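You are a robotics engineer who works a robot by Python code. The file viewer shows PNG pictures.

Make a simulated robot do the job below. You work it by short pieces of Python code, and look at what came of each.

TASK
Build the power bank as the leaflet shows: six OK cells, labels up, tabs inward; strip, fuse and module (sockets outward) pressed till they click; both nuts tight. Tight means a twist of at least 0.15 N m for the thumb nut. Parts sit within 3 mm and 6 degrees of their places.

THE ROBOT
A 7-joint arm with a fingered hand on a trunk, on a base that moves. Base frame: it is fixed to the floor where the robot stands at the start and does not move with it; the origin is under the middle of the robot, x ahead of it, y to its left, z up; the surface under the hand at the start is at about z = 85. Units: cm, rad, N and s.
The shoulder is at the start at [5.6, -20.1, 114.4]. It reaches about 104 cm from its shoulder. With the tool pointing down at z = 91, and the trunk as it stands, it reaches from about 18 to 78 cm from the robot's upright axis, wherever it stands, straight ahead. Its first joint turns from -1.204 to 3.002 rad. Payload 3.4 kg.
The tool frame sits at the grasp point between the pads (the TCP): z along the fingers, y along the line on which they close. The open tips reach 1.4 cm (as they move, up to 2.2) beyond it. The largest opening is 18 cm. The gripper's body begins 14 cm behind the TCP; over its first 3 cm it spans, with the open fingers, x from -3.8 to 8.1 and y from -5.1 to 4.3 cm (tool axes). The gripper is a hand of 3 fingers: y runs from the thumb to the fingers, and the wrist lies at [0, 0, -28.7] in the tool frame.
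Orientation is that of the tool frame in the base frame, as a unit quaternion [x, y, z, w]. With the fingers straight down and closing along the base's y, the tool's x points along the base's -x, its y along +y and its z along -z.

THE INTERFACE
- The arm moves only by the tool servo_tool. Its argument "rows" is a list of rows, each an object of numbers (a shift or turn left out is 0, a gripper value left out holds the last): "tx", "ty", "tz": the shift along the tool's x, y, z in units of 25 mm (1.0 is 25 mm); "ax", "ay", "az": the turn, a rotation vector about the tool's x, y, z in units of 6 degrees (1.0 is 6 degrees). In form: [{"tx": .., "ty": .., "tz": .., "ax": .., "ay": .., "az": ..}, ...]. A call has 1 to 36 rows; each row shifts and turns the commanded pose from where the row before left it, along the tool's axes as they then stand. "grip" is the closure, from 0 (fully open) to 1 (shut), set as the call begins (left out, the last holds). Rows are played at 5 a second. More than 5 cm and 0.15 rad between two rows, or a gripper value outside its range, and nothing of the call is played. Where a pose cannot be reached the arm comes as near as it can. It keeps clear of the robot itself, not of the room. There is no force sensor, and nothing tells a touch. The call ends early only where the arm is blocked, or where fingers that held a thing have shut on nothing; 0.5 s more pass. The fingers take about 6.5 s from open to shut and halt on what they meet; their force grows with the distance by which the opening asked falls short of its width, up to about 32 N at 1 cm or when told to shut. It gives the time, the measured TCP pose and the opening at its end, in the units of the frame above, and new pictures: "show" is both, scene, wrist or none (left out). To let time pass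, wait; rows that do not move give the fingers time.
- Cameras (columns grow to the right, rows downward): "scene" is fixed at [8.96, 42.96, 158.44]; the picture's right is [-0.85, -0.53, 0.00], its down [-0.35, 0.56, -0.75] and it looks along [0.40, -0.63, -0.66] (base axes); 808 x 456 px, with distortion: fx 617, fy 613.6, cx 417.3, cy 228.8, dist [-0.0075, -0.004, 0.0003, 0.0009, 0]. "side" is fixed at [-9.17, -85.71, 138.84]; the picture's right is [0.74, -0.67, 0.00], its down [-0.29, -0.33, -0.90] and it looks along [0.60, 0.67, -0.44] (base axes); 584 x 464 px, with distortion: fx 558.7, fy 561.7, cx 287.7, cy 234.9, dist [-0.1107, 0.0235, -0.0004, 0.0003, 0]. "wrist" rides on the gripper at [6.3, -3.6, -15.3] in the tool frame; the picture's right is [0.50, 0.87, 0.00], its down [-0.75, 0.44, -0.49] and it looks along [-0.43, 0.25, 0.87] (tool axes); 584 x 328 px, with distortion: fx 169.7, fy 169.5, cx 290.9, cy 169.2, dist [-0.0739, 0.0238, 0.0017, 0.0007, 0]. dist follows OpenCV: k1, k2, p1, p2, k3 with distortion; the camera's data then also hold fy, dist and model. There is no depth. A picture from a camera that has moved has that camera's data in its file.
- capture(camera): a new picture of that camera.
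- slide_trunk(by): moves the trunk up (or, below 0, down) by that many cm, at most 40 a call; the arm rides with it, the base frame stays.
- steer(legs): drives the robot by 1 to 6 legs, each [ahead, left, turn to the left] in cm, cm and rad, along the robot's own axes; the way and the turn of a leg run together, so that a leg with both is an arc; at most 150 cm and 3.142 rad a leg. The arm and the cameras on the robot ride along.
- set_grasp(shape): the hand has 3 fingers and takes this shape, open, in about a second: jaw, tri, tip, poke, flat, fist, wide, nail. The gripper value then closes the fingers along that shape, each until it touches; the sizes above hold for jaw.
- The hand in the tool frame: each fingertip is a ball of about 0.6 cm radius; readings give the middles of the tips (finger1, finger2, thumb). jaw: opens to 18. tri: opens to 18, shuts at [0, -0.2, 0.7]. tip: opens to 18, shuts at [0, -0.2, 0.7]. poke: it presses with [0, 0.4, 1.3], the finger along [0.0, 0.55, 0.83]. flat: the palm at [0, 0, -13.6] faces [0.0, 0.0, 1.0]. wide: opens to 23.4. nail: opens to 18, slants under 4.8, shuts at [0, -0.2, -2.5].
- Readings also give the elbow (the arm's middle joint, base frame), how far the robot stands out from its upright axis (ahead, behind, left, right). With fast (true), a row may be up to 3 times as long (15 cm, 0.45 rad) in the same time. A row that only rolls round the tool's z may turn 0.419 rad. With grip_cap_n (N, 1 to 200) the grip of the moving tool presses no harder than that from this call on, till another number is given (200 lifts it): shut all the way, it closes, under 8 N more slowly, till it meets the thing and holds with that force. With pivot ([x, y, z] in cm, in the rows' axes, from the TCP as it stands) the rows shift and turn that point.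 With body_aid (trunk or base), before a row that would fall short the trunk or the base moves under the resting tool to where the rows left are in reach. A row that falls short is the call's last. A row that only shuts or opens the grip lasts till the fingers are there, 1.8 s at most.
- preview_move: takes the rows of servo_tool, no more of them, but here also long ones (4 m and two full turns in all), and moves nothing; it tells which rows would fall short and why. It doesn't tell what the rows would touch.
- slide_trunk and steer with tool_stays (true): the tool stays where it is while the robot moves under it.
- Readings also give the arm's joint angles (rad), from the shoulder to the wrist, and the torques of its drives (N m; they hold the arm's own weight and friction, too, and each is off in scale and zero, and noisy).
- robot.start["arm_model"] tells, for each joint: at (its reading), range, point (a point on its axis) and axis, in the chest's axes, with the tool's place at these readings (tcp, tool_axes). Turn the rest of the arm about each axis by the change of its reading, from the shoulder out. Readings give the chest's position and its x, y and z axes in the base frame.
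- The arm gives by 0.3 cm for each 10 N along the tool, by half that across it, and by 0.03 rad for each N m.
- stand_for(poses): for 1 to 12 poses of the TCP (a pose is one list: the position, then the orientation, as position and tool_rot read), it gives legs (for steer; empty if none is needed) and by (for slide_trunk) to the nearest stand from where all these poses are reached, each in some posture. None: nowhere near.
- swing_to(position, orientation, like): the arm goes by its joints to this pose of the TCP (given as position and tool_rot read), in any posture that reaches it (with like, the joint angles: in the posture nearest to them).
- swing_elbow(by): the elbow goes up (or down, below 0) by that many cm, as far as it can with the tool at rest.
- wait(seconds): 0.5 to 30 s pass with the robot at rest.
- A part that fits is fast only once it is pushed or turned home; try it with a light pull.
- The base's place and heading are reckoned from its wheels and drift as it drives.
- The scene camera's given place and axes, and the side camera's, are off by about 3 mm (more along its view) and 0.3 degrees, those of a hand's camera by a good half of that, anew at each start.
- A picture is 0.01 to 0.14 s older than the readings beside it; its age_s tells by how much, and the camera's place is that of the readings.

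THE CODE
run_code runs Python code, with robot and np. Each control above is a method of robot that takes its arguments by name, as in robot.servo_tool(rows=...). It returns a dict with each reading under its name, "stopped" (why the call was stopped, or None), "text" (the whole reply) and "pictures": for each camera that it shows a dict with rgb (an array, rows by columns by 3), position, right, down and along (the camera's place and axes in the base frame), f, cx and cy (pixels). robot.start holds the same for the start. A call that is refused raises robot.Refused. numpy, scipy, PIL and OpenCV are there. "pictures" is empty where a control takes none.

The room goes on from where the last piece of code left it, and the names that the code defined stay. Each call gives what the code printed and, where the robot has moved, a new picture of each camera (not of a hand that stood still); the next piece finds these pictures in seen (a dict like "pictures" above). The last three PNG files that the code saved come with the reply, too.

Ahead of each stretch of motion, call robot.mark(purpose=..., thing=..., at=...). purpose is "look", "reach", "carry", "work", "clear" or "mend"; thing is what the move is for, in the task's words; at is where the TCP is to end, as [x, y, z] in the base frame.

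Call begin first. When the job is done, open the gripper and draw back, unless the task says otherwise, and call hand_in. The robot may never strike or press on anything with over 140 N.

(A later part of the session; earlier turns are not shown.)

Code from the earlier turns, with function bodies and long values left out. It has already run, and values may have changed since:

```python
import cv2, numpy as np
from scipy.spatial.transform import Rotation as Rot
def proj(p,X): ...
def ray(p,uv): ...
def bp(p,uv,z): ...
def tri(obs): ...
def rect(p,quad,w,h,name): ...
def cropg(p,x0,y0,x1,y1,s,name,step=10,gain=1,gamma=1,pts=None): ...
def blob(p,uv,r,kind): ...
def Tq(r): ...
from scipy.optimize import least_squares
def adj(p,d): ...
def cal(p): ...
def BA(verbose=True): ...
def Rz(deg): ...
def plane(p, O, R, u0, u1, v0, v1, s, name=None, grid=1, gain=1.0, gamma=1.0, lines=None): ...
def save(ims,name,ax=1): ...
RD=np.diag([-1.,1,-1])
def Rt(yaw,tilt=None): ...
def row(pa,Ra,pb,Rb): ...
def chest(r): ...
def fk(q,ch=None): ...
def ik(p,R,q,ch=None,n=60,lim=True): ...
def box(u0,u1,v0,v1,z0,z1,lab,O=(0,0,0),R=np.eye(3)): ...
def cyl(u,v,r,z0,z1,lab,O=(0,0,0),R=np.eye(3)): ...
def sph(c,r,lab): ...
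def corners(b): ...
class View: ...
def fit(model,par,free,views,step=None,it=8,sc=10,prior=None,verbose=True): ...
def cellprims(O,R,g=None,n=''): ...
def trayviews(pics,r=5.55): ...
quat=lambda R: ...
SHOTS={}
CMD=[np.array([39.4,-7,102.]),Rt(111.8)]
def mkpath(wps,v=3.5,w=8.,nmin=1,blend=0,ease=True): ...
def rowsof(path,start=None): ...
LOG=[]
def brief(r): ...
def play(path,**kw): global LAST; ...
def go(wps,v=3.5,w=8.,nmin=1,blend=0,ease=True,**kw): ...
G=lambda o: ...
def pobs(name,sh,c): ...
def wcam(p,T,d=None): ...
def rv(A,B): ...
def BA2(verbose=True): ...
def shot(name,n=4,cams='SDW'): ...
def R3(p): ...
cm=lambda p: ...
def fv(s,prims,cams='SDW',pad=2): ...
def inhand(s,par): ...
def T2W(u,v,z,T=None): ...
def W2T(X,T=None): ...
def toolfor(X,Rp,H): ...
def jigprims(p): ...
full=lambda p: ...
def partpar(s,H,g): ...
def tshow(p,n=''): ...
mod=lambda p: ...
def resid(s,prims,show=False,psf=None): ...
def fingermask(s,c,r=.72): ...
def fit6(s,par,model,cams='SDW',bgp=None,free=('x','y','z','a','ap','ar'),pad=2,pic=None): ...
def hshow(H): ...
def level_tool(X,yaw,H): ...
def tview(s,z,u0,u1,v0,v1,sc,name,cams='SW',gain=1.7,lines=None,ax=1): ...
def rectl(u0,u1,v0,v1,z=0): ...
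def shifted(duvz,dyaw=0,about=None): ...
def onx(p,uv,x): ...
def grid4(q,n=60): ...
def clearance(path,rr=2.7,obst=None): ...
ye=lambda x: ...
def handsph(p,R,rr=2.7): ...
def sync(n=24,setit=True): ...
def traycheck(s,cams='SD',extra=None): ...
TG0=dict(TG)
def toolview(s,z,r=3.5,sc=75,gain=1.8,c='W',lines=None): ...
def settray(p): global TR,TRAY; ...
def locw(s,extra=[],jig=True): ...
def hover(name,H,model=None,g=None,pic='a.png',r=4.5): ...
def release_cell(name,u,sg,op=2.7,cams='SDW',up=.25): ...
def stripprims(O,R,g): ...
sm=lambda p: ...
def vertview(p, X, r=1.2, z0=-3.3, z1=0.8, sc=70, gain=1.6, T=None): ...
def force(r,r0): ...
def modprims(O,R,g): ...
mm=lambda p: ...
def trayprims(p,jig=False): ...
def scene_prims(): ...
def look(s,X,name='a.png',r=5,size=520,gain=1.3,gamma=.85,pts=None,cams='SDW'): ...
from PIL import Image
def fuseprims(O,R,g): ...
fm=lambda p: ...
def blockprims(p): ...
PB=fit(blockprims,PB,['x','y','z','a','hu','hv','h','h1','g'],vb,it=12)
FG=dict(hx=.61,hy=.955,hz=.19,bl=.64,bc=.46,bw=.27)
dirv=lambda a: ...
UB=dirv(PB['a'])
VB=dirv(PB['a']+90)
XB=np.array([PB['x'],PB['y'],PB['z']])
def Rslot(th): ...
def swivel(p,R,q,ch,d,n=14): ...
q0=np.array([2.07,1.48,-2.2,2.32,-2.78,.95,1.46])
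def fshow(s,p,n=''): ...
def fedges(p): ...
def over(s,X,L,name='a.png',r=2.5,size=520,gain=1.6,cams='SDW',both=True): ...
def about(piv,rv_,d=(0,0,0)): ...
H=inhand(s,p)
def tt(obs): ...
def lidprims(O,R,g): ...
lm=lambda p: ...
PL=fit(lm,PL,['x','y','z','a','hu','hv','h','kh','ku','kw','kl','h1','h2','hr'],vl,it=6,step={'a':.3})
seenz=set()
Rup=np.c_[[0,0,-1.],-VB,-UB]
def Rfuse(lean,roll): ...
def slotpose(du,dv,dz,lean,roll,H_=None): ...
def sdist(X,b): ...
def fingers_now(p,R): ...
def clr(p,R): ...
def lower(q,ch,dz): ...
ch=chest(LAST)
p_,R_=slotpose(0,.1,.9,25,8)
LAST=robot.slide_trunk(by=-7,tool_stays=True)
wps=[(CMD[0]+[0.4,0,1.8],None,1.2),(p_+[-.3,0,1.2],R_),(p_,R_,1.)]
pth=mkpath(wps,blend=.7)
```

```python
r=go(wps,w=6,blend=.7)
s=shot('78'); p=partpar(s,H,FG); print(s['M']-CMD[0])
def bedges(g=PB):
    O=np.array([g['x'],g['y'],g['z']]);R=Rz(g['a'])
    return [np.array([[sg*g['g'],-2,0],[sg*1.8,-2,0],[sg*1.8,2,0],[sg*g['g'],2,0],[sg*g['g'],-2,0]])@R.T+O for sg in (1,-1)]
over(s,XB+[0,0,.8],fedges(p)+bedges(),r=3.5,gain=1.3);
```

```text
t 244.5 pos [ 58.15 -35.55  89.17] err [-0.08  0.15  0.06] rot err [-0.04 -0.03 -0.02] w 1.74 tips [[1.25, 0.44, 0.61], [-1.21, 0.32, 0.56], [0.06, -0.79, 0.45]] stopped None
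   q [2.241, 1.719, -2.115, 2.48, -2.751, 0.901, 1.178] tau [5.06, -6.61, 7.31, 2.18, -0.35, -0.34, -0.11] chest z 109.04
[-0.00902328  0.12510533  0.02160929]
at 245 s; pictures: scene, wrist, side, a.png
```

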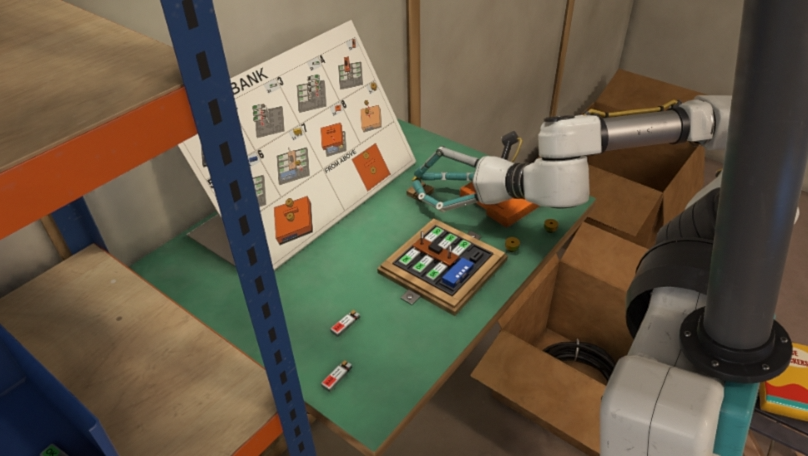

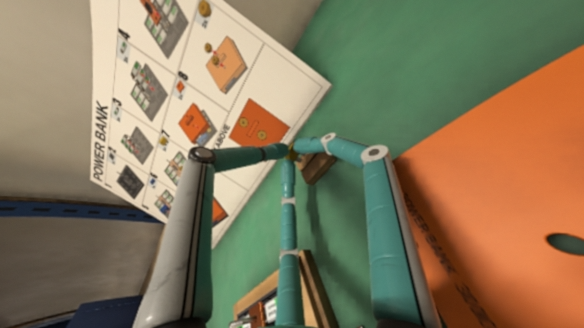

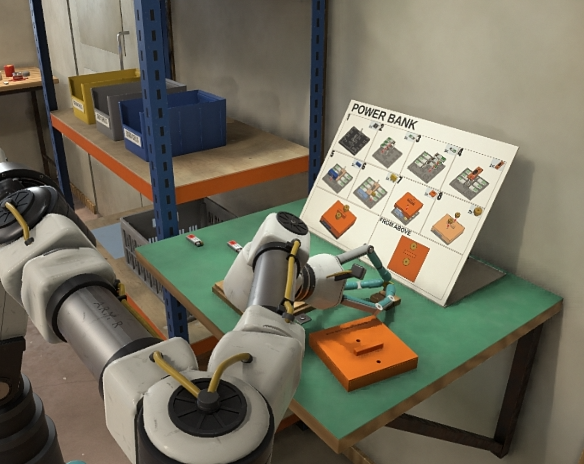

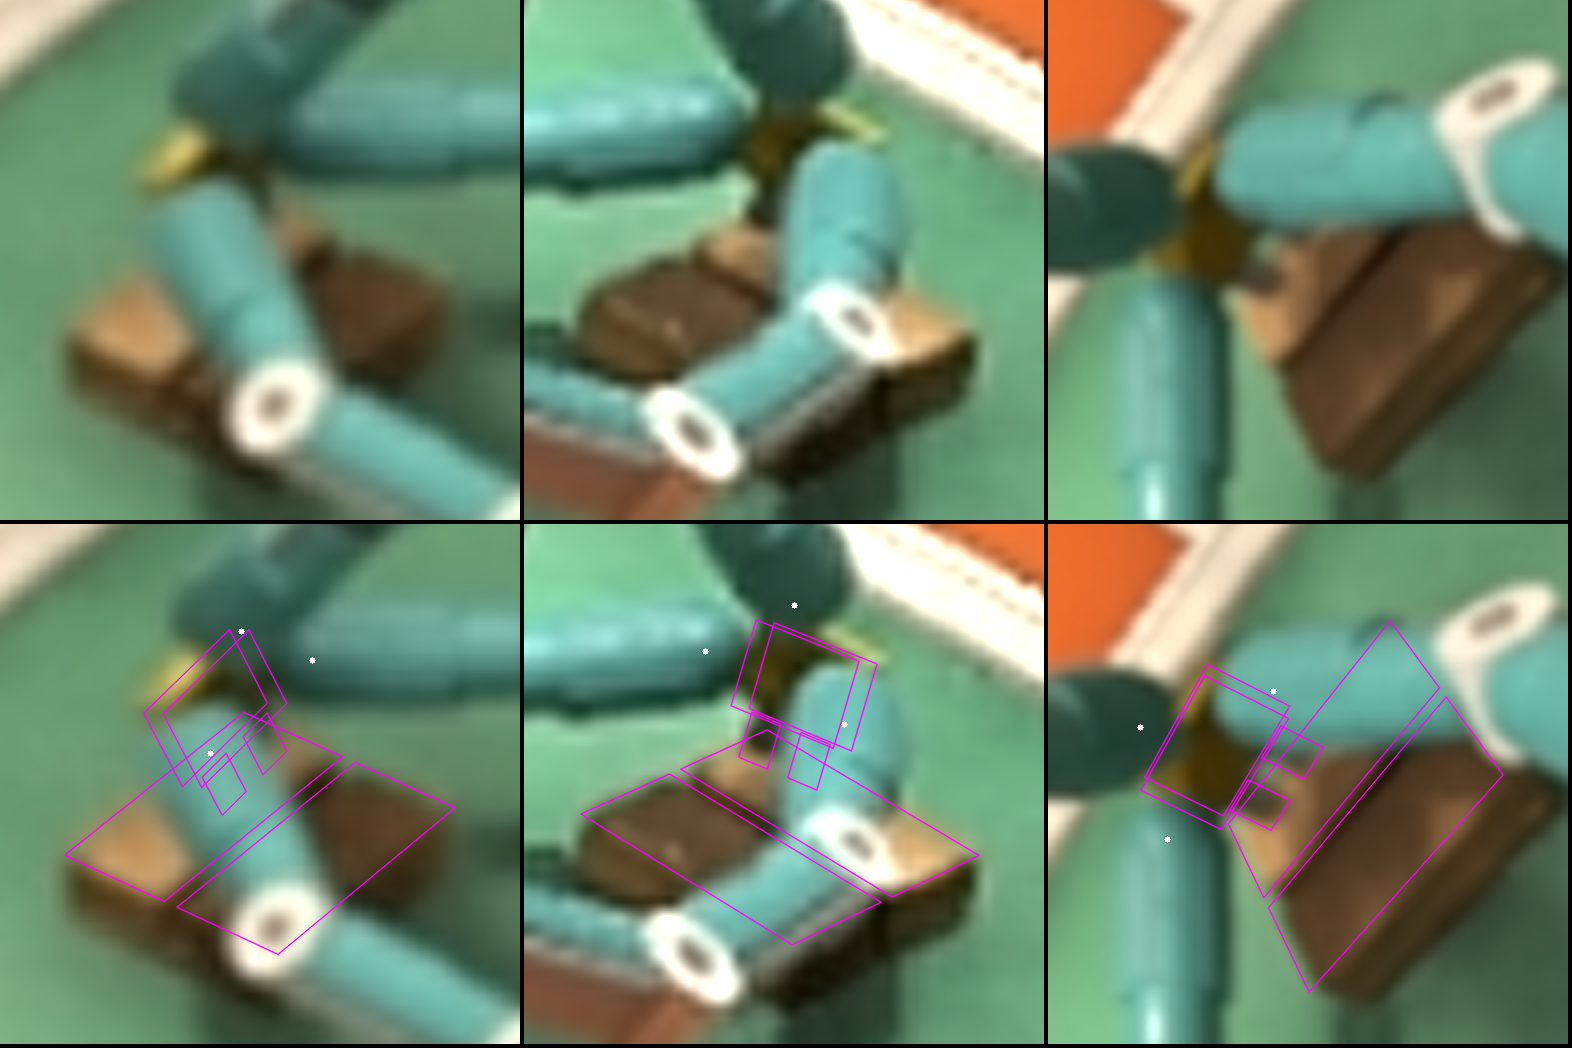

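```python
def fmask2(s,c,e=0.):
    p=cal(s[c]); m=np.zeros(p['rgb'].shape[:2],np.uint8); o,R=s['TT']
    for J in ([[1.21,.4,.59],[3.6,1.8,-2.1],[4.98,2.76,-7]],[[-1.2,.41,.59],[-3.6,1.8,-2.1],[-4.98,2.76,-7]],[[0,-.79,.5],[0,-2.9,-2.5],[0,-5.9,-6.8]]):
        J=np.array(J); rad=np.array([.52,.72,.7])+e
        for i in range(2):
            for x,q in zip(np.linspace(J[i],J[i+1],12),np.linspace(rad[i],rad[i+1],12)):
                X=o+R@x; u=proj(p,X); cv2.circle(m,(int(u[0]*8),int(u[1]*8)),int(8*(.3+q*p['f']/((X-p['position'])@p['along']))),1,-1,8,3)
    return m>0
def Hof(h): return np.array([h['x'],h['y'],h['z']]), RD.T@R3(h)
def hpar(H):
    a,ap,ar=Rot.from_matrix(RD@H[1]).as_euler('ZYX',degrees=True); return dict(x=H[0][0],y=H[0][1],z=H[0][2],a=a,ap=ap,ar=ar)
class HV:
    def __init__(s,sh,c,H,g,model,bg=[],mask=fmask2,key=None,pad=2):
        s.sh=sh; s.kind=c; s.g=g; s.model=model; s.bg=bg; s.key=key; s.v=View(sh[c],model(partpar(sh,H,g)),pad=pad,mask=mask(sh,c))
    def prims(s,h):
        p=partpar(s.sh,Hof(h),{**s.g,**{k:h[k] for k in s.g if k in h}})
        for k in 'xyz': p[k]+=h.get('d'+k+str(s.key),0)
        return s.bg+s.model(p)
    def resid(s,h,show=False,psf=None): return s.v.resid(s.prims(h),show,psf)
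h0=hpar(H); print(h0)
V77=[HV(SHOTS['77'],c,H,FG,fm,key=77) for c in 'SW']; V78=[HV(s,c,H,FG,fm,blockprims(PB),key=78) for c in 'SDW']
F6=['x','y','z','a','ap','ar']; st={'a':2,'ap':3,'ar':3}
def tipuvz(s,H):
    p=partpar(s,H,FG); X=np.array([p['x'],p['y'],p['z']])+np.array([[1.25,.73,0],[1.25,0,0],[1.25,-.73,0],[-.61,0,0]])@R3(p).T
    return ((X-XB)@Rz(PB['a'])).round(3).tolist()
for V in (V77,V78,V77+V78):
    h=fit(lambda h:h,h0,F6,V,it=15,step=st); print(tipuvz(s,Hof(h)))
save([v.resid(h,9) for v in V77+V78],'a.png',0)
for c in 'SDW':
    v=View(s[c],blockprims(PB),pad=3,mask=fmask2(s,c,.15)); b=fit(lambda g: blockprims(g)+fm(partpar(s,Hof(h),FG)),PB,'xy',[v],verbose=False); print(c,((np.array([b['x'],b['y'],b['z']])-XB)@Rz(PB['a'])).round(3))
over(s,XB+[0,0,1.2],fedges(partpar(s,Hof(h),FG))+bedges(),'b.png',r=2.2,gain=1.8);
```

```text
{'x': np.float64(-0.06487812998460643), 'y': np.float64(0.36336851572453965), 'z': np.float64(1.3408741756394769), 'a': np.float64(92.98065591409632), 'ap': np.float64(-3.8325529713688598), 'ar': np.float64(4.805117069499755)}
{'x': -0.005, 'y': 0.378, 'z': 1.323, 'a': 89.561, 'ap': -2.629, 'ar': 6.882} rms 9.8
[[-0.044, -0.575, 0.958], [-0.004, 0.151, 0.886], [0.035, 0.876, 0.815], [0.753, 0.276, 2.581]]
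{'x': 0.021, 'y': 0.136, 'z': 0.986, 'a': 95.75, 'ap': -5.267, 'ar': 22.795} rms 14.7
[[-0.459, -0.672, 1.501], [-0.27, -0.005, 1.274], [-0.081, 0.663, 1.047], [0.549, 0.321, 2.912]]
{'x': -0.037, 'y': 0.336, 'z': 1.34, 'a': 91.154, 'ap': -2.691, 'ar': 14.095} rms 13.6
[[-0.09, -0.559, 1.046], [0.026, 0.151, 0.92], [0.141, 0.861, 0.794], [0.781, 0.328, 2.611]]
S [-0.031  0.104  0.   ]
D [ 0.009 -0.004  0.   ]
W [-0.156 -0.155  0.   ]
at 245 s; pictures: a.png, b.png
```

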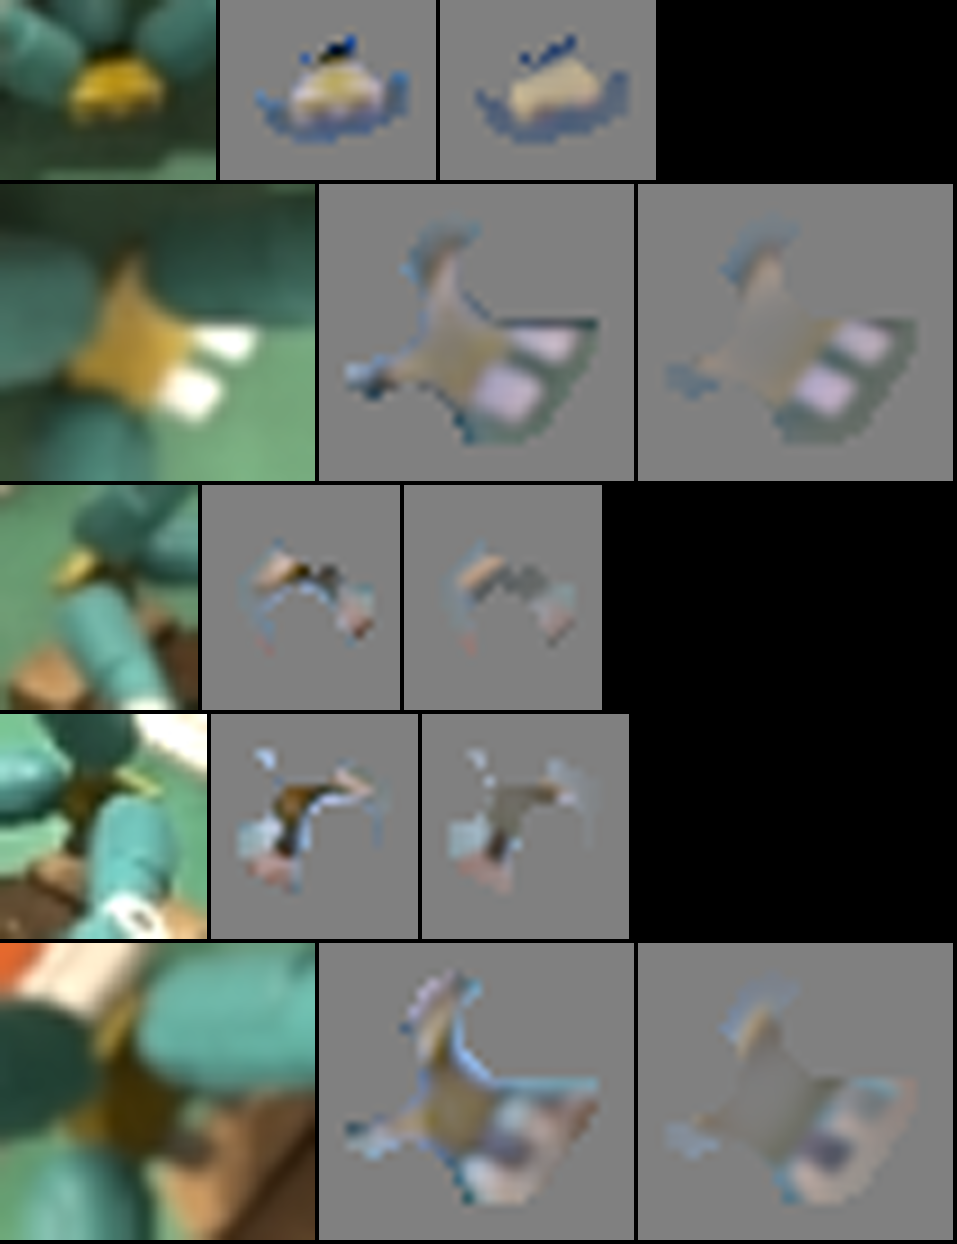

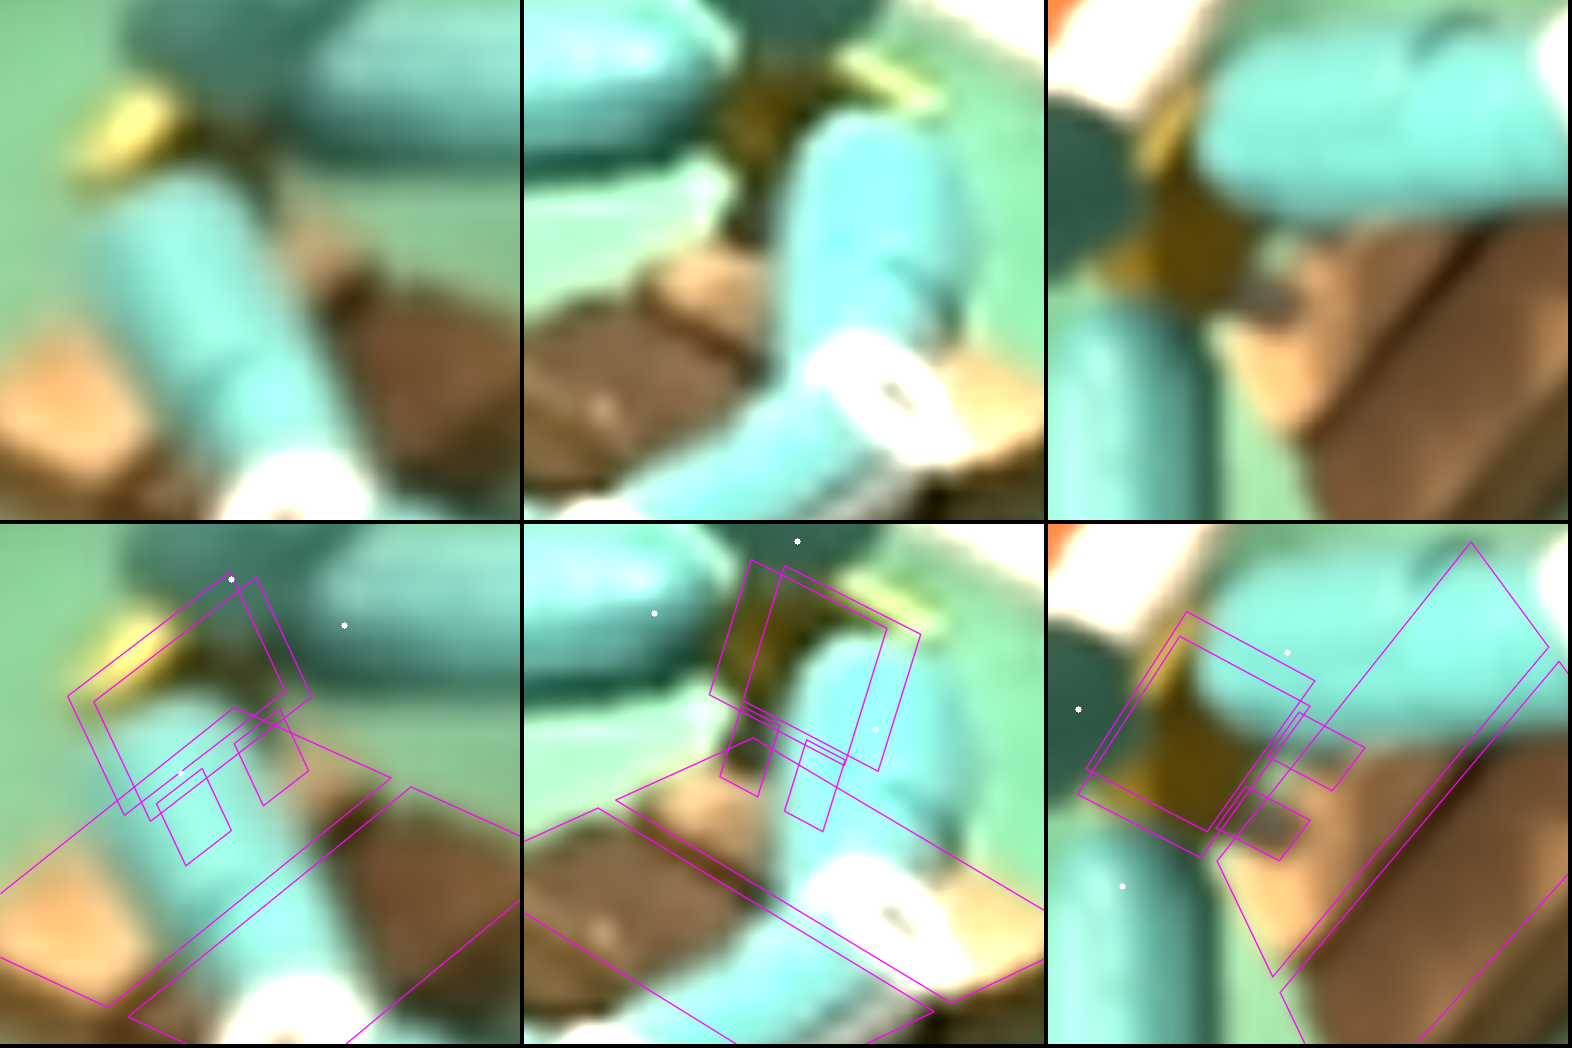

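```python
def shiftprims(P,d): return [b[:4]+(b[4]+d,b[5]) for b in P]
def camloc(s,groups,c='W',extra=[],mask=None,free='xyz'):
    mk=(fmask2(s,c,.2)|fingermask(s,c,.85)) if mask is None else mask
    allp=sum(groups,[]); vv=[View(s[c],g,pad=3,ss=2 if len(g)>3 else 4,mask=mk) for g in groups]
    o=fit(lambda p: shiftprims(allp+extra,-np.array([p['x'],p['y'],p['z']])),dict(x=0,y=0,z=0),free,vv,it=8,verbose=False)
    d=np.array([o['x'],o['y'],o['z']]); print('cam shift uvz',(d@Rz(PB['a'])).round(3)); return d,vv
im=np.ascontiguousarray(cv2.resize(s['W']['rgb'].astype(np.uint8),None,fx=3,fy=3,interpolation=cv2.INTER_CUBIC))
def boxedges(b,top=True):
    return np.concatenate([np.linspace(a,c,20) for a,c in zip(*(lambda q:(q[:-1],q[1:]))(np.array([[b[1][0],b[1][1],b[2][2]],[b[2][0],b[1][1],b[2][2]],[b[2][0],b[2][1],b[2][2]],[b[1][0],b[2][1],b[2][2]],[b[1][0],b[1][1],b[2][2]]])@b[5].T+b[4]))])
cW=cal(s['W'])
for b in lm(PL)+jigprims(TG0)+blockprims(PB):
    E=boxedges(b); dd=E-cW['position']; ok=(dd@cW['along'])/np.linalg.norm(dd,axis=1)>.42
    for u in proj(cW,E[ok]) if ok.any() else []: cv2.circle(im,(int((u[0]+.5)*3*8),int((u[1]+.5)*3*8)),10,(255,0,255),-1,cv2.LINE_AA,3)
Image.fromarray(im).save('a.png')
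```

```text
at 245 s; pictures: a.png
```

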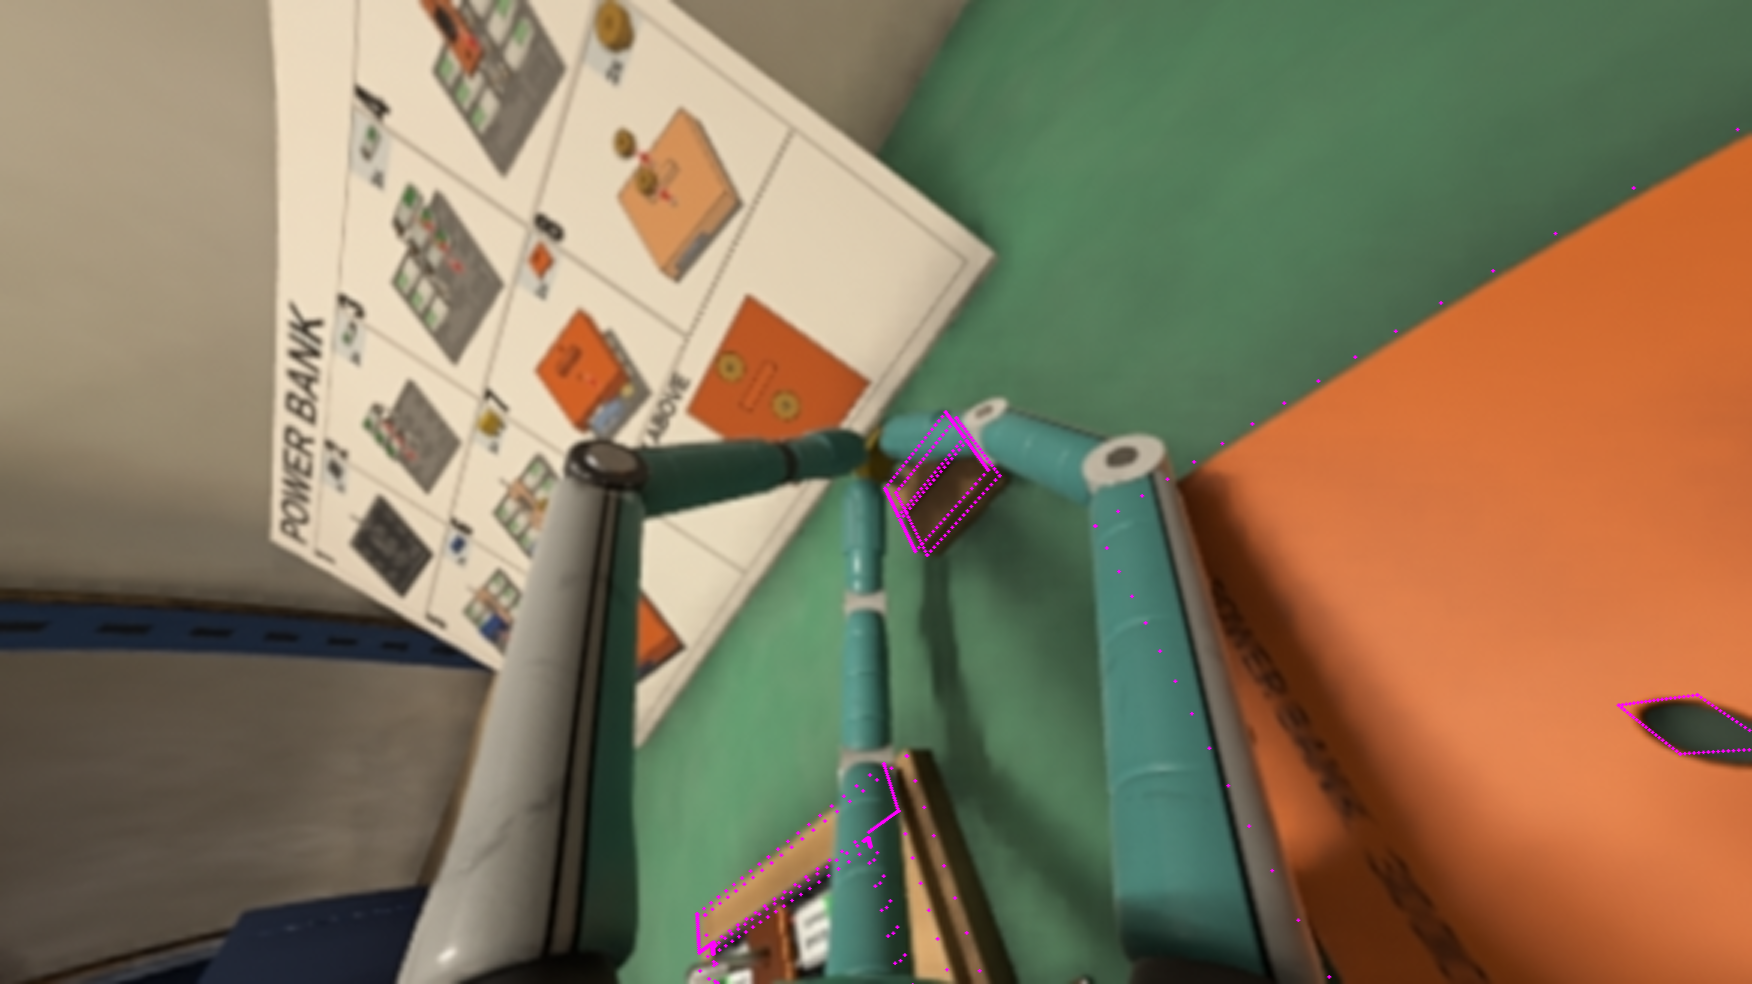

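```python
def camloc2(s,extra=[]):
    mk=fmask2(s,'W',.2)|fingermask(s,'W',.95)
    def V(pts,pad): return View(s['W'],[sph(p,.05,'x') for p in pts],pad=pad,ss=3,mask=mk)
    OL=np.array([PL['x'],PL['y'],PL['z']]); RL=R3(PL)
    lidp=[box(-6.012,0,2,6.008,-2.08,0,'lid',OL,RL)]
    jig=[box(np.maximum(b[1][0],2),b[2][0],b[1][1],b[2][1],b[1][2],b[2][2],b[3],b[4],b[5]) for b in jigprims(TG0) if b[2][0]>2]
    vv=[View(s['W'],blockprims(PB),pad=3,mask=fmask2(s,'W',.15)),V([OL+RL@[-5.5,6,0],OL+RL@[-1,6,0]],7),V([T2W(7.45,-7.93,-1.4),T2W(3,-7.93,-1.4),T2W(3,-7,.25),T2W(7.45,-7,.25)],3),V([T2W(7.45,-4,.25),T2W(7.45,7,.25)],4)]
    allp=lidp+jig+blockprims(PB)
    o=fit(lambda p: shiftprims(allp,-np.array([p['x'],p['y'],p['z']]))+extra,dict(x=0,y=0,z=0),'xyz',vv,it=8,verbose=False)
    d=np.array([o['x'],o['y'],o['z']]); print('cam shift uvz',(d@Rz(PB['a'])).round(3))
    save([v.resid(shiftprims(allp,-d)+extra,4) for v in vv],'a.png',0); return d
h=fit(lambda h:h,dict(h0,ar=3.,z=1.30),['x','y','a','ap'],V77,it=15,step=st); H=Hof(h)
d=camloc2(s,fm(partpar(s,H,FG)))
print(tipuvz(s,H)); print('M-CMD uvz',((s['M']-CMD[0])@Rz(PB['a'])).round(3),((s['TT'][0]-CMD[0])@Rz(PB['a'])).round(3))
def slotprof(s,c='W',v0=-1.,v1=1.9):
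    p=cal(s[c]); us=np.arange(-.9,.9,.02); vv=np.linspace(v0,v1,30); U,V=np.meshgrid(us,vv)
    uv=proj(p,(XB+U[...,None]*UB+V[...,None]*VB).reshape(-1,3)).reshape(U.shape+(2,)).astype(np.float32)
    I=np.log(cv2.remap(s[c]['f32'][...,0].astype(np.float32),uv[...,0],uv[...,1],cv2.INTER_CUBIC)+10).mean(0)
    f=lambda q: q[0]+q[1]*us+q[5]*us**2-q[2]*np.exp(-.5*((us-q[3])/q[4])**2)-I
    return least_squares(f,[I.mean(),0,.4,-.1,.15,0]).x[2:5].round(3)
print(slotprof(s,'W',-.6,.3),slotprof(s,'W',.3,1.1),slotprof(s,'W',1.1,1.8))
```

```text
{'x': -0.005, 'y': 0.375, 'a': 89.109, 'ap': -1.178} rms 10.0
cam shift uvz [0.053 0.042 0.132]
[[0.006, -0.568, 0.929], [0.003, 0.16, 0.884], [0.0, 0.889, 0.839], [0.718, 0.269, 2.598]]
M-CMD uvz [-0.02   0.124  0.022] [-0.006  0.037  0.006]
[ 0.511 -0.181  0.161] [ 0.438 -0.215  0.215] [ 0.638 -0.244  0.258]
at 245 s; pictures: a.png
```

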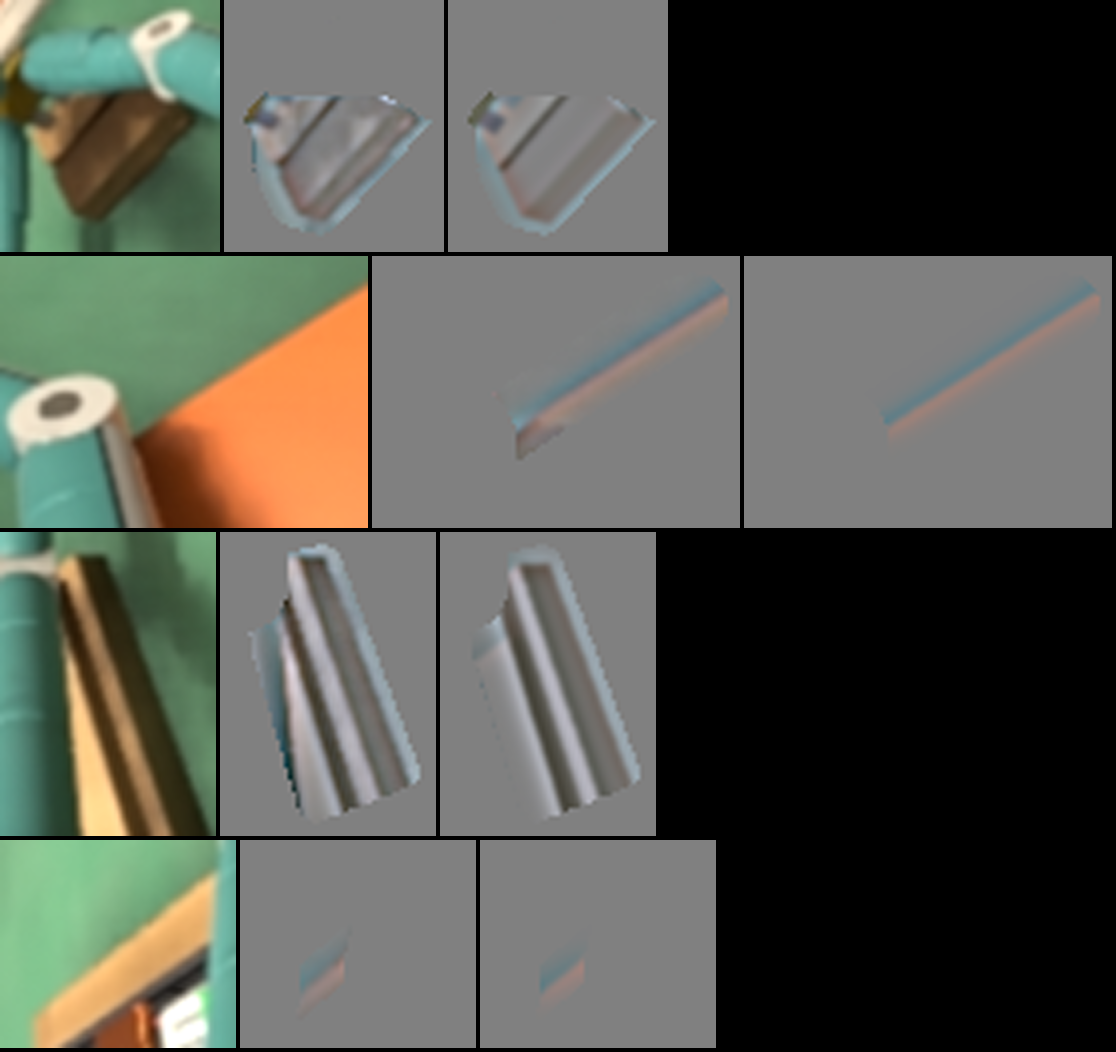

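```python
s78=s; rfree=LAST
def mv(du,dv,dz,**kw): return go([(CMD[0]+du*UB+dv*VB+[0,0,dz],None)],**kw)
r=mv(-.13,0,-.85,v=.45)
s=shot('79'); print('M-CMD uvz',((s['M']-CMD[0])@Rz(PB['a'])).round(3))
d=camloc2(s,fm(partpar(s,H,FG))); print(tipuvz(s,H)); print(slotprof(s,'W',-.6,.3),slotprof(s,'W',1.2,1.8))
def moved(s,d):
    t=dict(s); t['TT']=(s['TT'][0]+d,s['TT'][1]); t['W']=wcam(s['W'],t['TT']); t['tips']=s['tips']+d; return t
sm_=moved(s,d); print(tipuvz(sm_,H))
over(sm_,XB+[0,0,.6],fedges(partpar(sm_,H,FG))+bedges(),'a.png',r=2.5,gain=1.8);
```

```text
t 245.7 pos [ 58.01 -35.62  88.29] err [-0.09  0.07  0.03] rot err [-0.04 -0.03 -0.02] w 1.74 tips [[1.25, 0.44, 0.61], [-1.21, 0.32, 0.56], [0.06, -0.79, 0.45]] stopped None
   q [2.286, 1.723, -2.19, 2.48, -2.789, 0.899, 1.194] tau [6.0, -6.6, 7.57, 2.21, -0.35, -0.47, -0.17] chest z 109.22
M-CMD uvz [ 0.026  0.144 -0.028]
cam shift uvz [0.047 0.024 0.1  ]
[[-0.116, -0.563, 0.063], [-0.119, 0.165, 0.018], [-0.121, 0.894, -0.028], [0.601, 0.274, 1.729]]
[ 0.357 -0.193  0.195] [ 1.003 -0.213  0.384]
[[-0.069, -0.54, 0.162], [-0.072, 0.189, 0.117], [-0.074, 0.917, 0.072], [0.648, 0.298, 1.829]]
at 246 s; pictures: scene, wrist, side, a.png
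```

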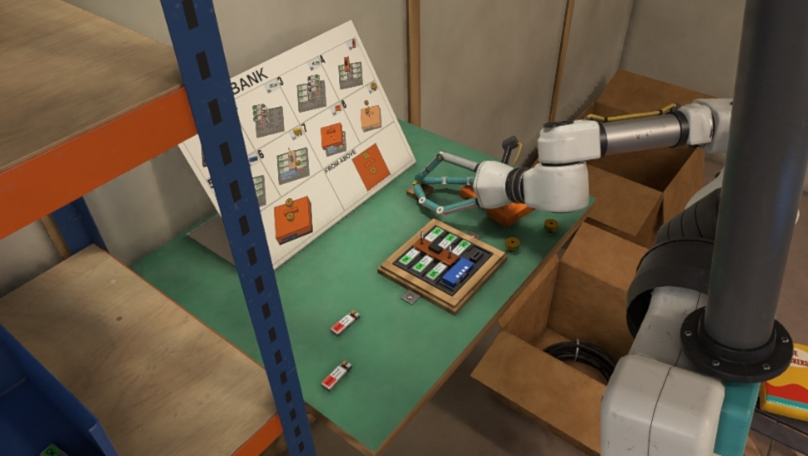

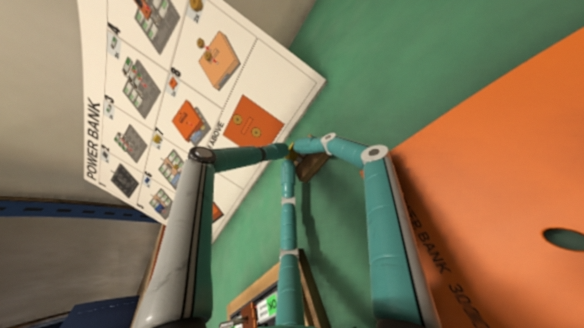

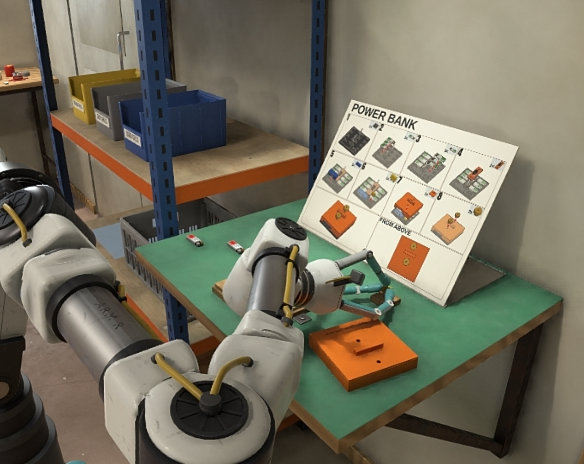

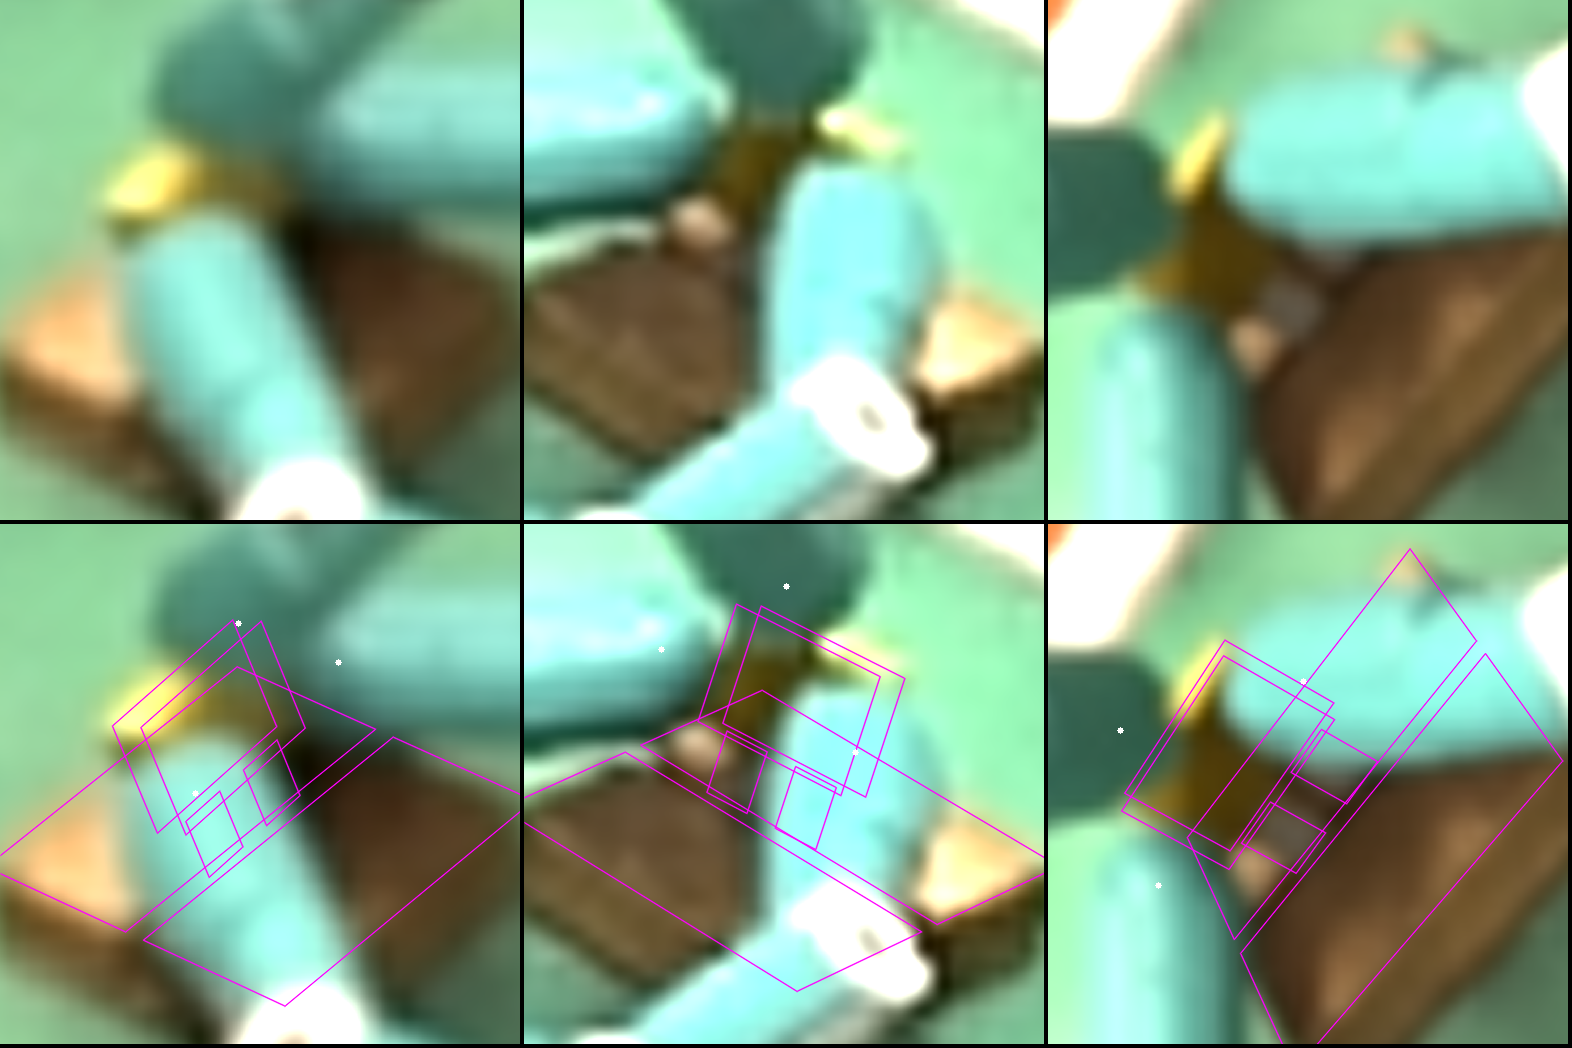

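```python
s79=s; d79=d; p0=CMD[0].copy(); R0_=CMD[1].copy()
P=lambda du,dz,dv=0:(p0+du*UB+dv*VB+[0,0,dz],R0_)
r=play([P(.07,-.09),P(.13,-.19),P(.08,-.29),P(.02,-.39)])
s=shot('80'); print('M-CMD uvz',((s['M']-CMD[0])@Rz(PB['a'])).round(3))
d=camloc2(s,fm(partpar(s,H,FG)))
sm_=moved(s,d); print(tipuvz(sm_,H), clr(*sm_['TT']))
a=over(sm_,XB+[0,0,.6],fedges(partpar(sm_,H,FG))+bedges(),'a.png',r=2.5,gain=1.8)
def wcmp(ss,name='b.png',g=2.2,box_=(278,138,312,170),k=15): return save([cropg(t['W'],*box_,k,None,5,g,.9) for t in ss],name)
wcmp([SHOTS['77'],s79,s]);
```

```text
t 246.7 pos [ 58.13 -35.69  88.  ] err [0.01 0.   0.13] rot err [-0.04 -0.03 -0.02] w 1.74 tips [[1.25, 0.44, 0.61], [-1.21, 0.32, 0.56], [0.06, -0.79, 0.45]] stopped None
   q [2.283, 1.721, -2.197, 2.478, -2.803, 0.894, 1.203] tau [4.66, -6.39, 6.97, 3.02, -0.28, -0.34, -0.08] chest z 109.22
M-CMD uvz [0.016 0.01  0.118]
cam shift uvz [ 0.043 -0.028  0.176]
[[-0.055, -0.635, -0.105], [-0.056, 0.093, -0.151], [-0.057, 0.822, -0.197], [0.661, 0.202, 1.561]] {'lid': (0.06, 17), 'jig': (0.75, 49), 'block': (0.36, 34), 'table': 1.1}
at 247 s; pictures: scene, wrist, side, a.png, b.png
```

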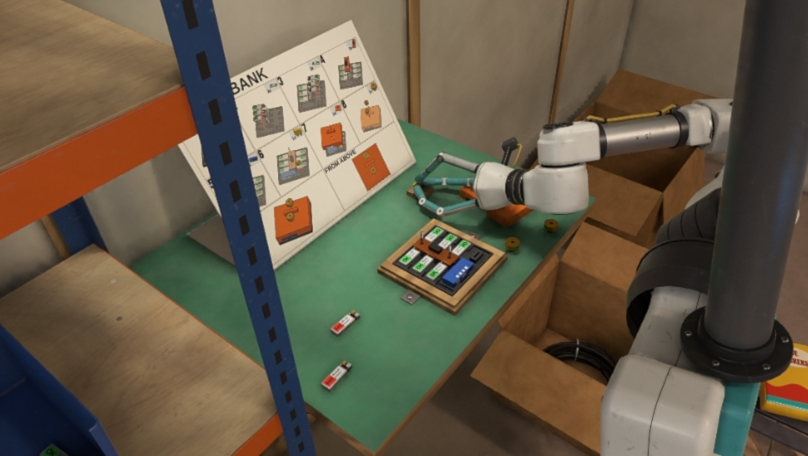

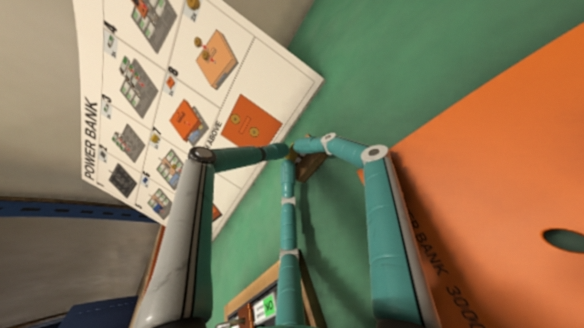

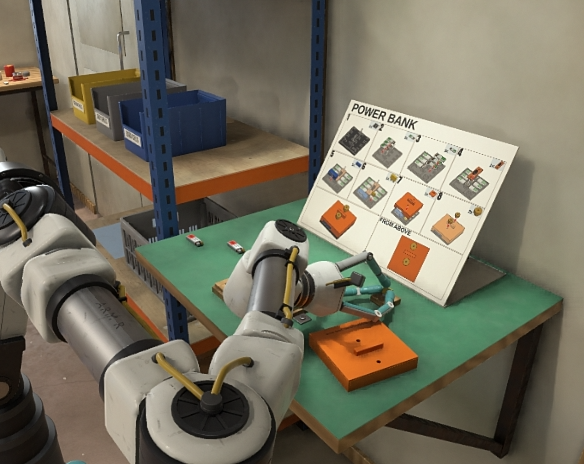

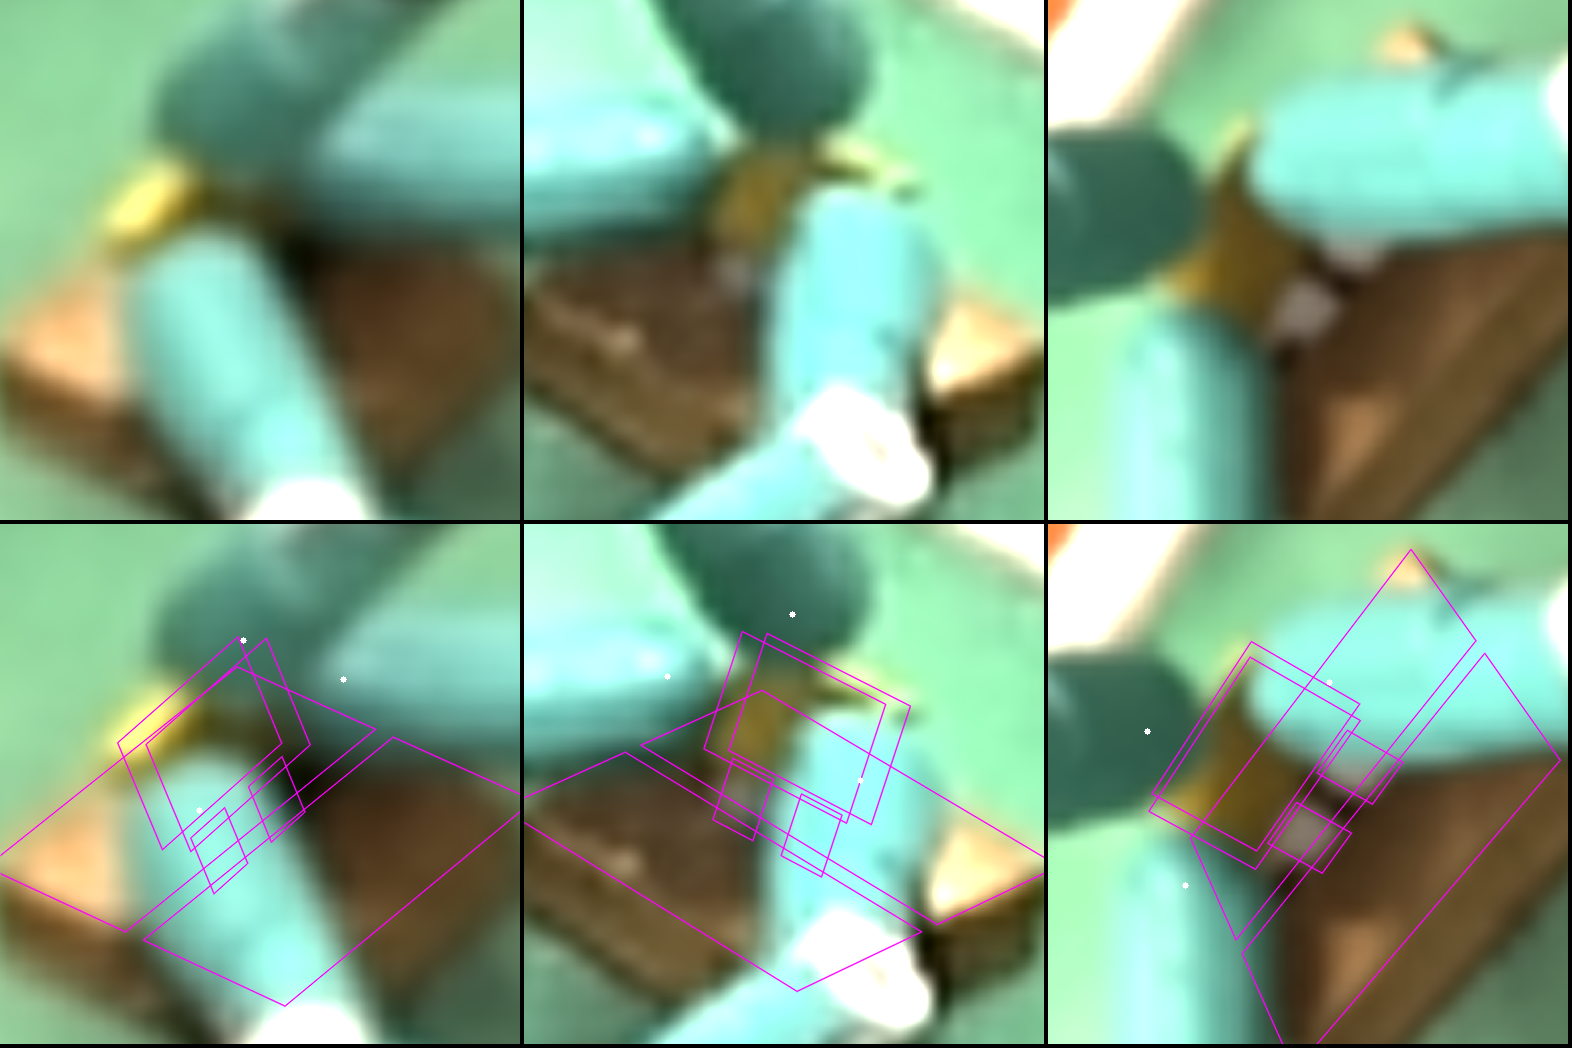

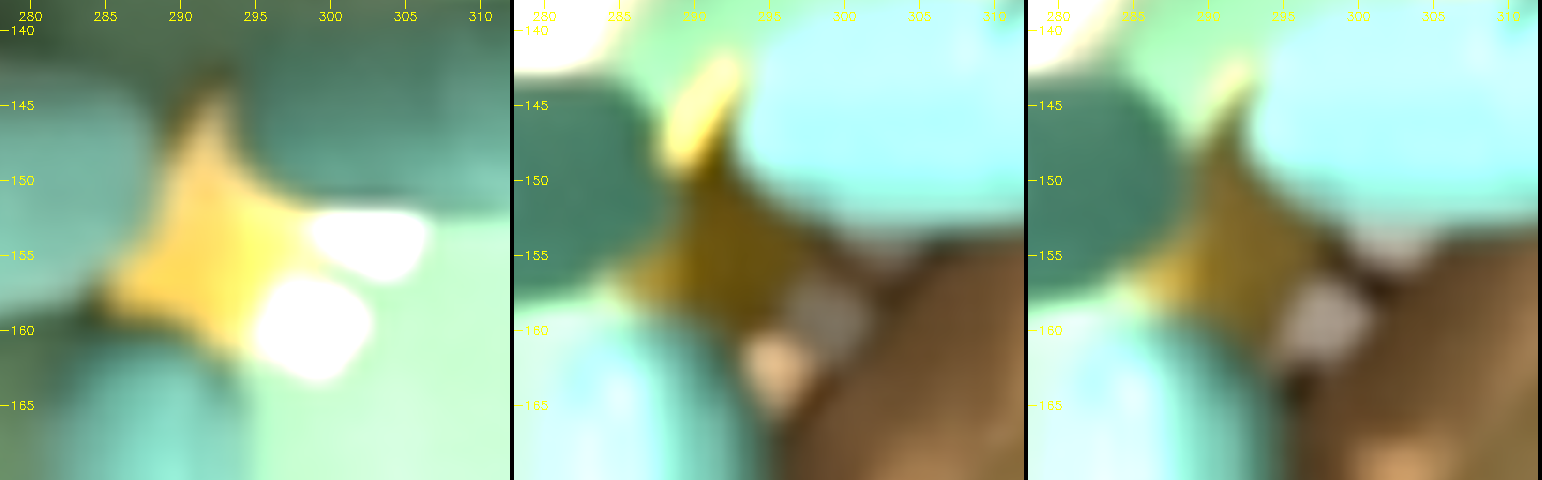

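```python
def shiftof(a,b,x,y,h=6):
    A=np.log(a['f32'][y-h:y+h+1,x-h:x+h+1]+20); U,V=np.meshgrid(np.arange(x-h,x+h+1,dtype=np.float32),np.arange(y-h,y+h+1,dtype=np.float32))
    from scipy.ndimage import map_coordinates as mc
    f=lambda q:(np.stack([mc(np.log(b['f32'][...,k]+20).astype(float),[V+q[1],U+q[0]],order=1) for k in range(3)],-1)*q[2]+q[3]-A).ravel()
    return least_squares(f,[0.01,0.01,1,0],diff_step=None,x_scale=1,jac='3-point').x[:2].round(2)
for nm,x,y in (('f1 kn',374,152),('f1 dj',328,136),('f2 dj',288,201),('th kn',202,154)): print(nm,shiftof(s79['W'],s['W'],x,y,4),shiftof(s78['W'],s79['W'],x,y,4))
print(force(r,s79['r']))
ims=[plane(cal(t['W']),XB,Rz(PB['a']),-1.5,2.5,-1.5,2.5,125,None,1,2.6,.9) for t in (moved(s78,d79),moved(s79,d79),sm_)]
ims2=[plane(cal(t['D']),XB,Rz(PB['a']),-1.5,2.5,-1.5,2.5,125,None,1,2.2,.9) for t in (s78,s79,s)]
save([save(ims,None),save(ims2,None)],'a.png',0);
```

```text
f1 kn [-0.16 -0.06] [-0.  0.]
f1 dj [-0.03 -0.09] [0.01 0.02]
f2 dj [-0.17 -0.06] [0.02 0.  ]
th kn [ 0.03 -0.  ] [-0.1  -0.07]
[ 2.7 -0.3  0.7]
at 247 s; pictures: a.png
```

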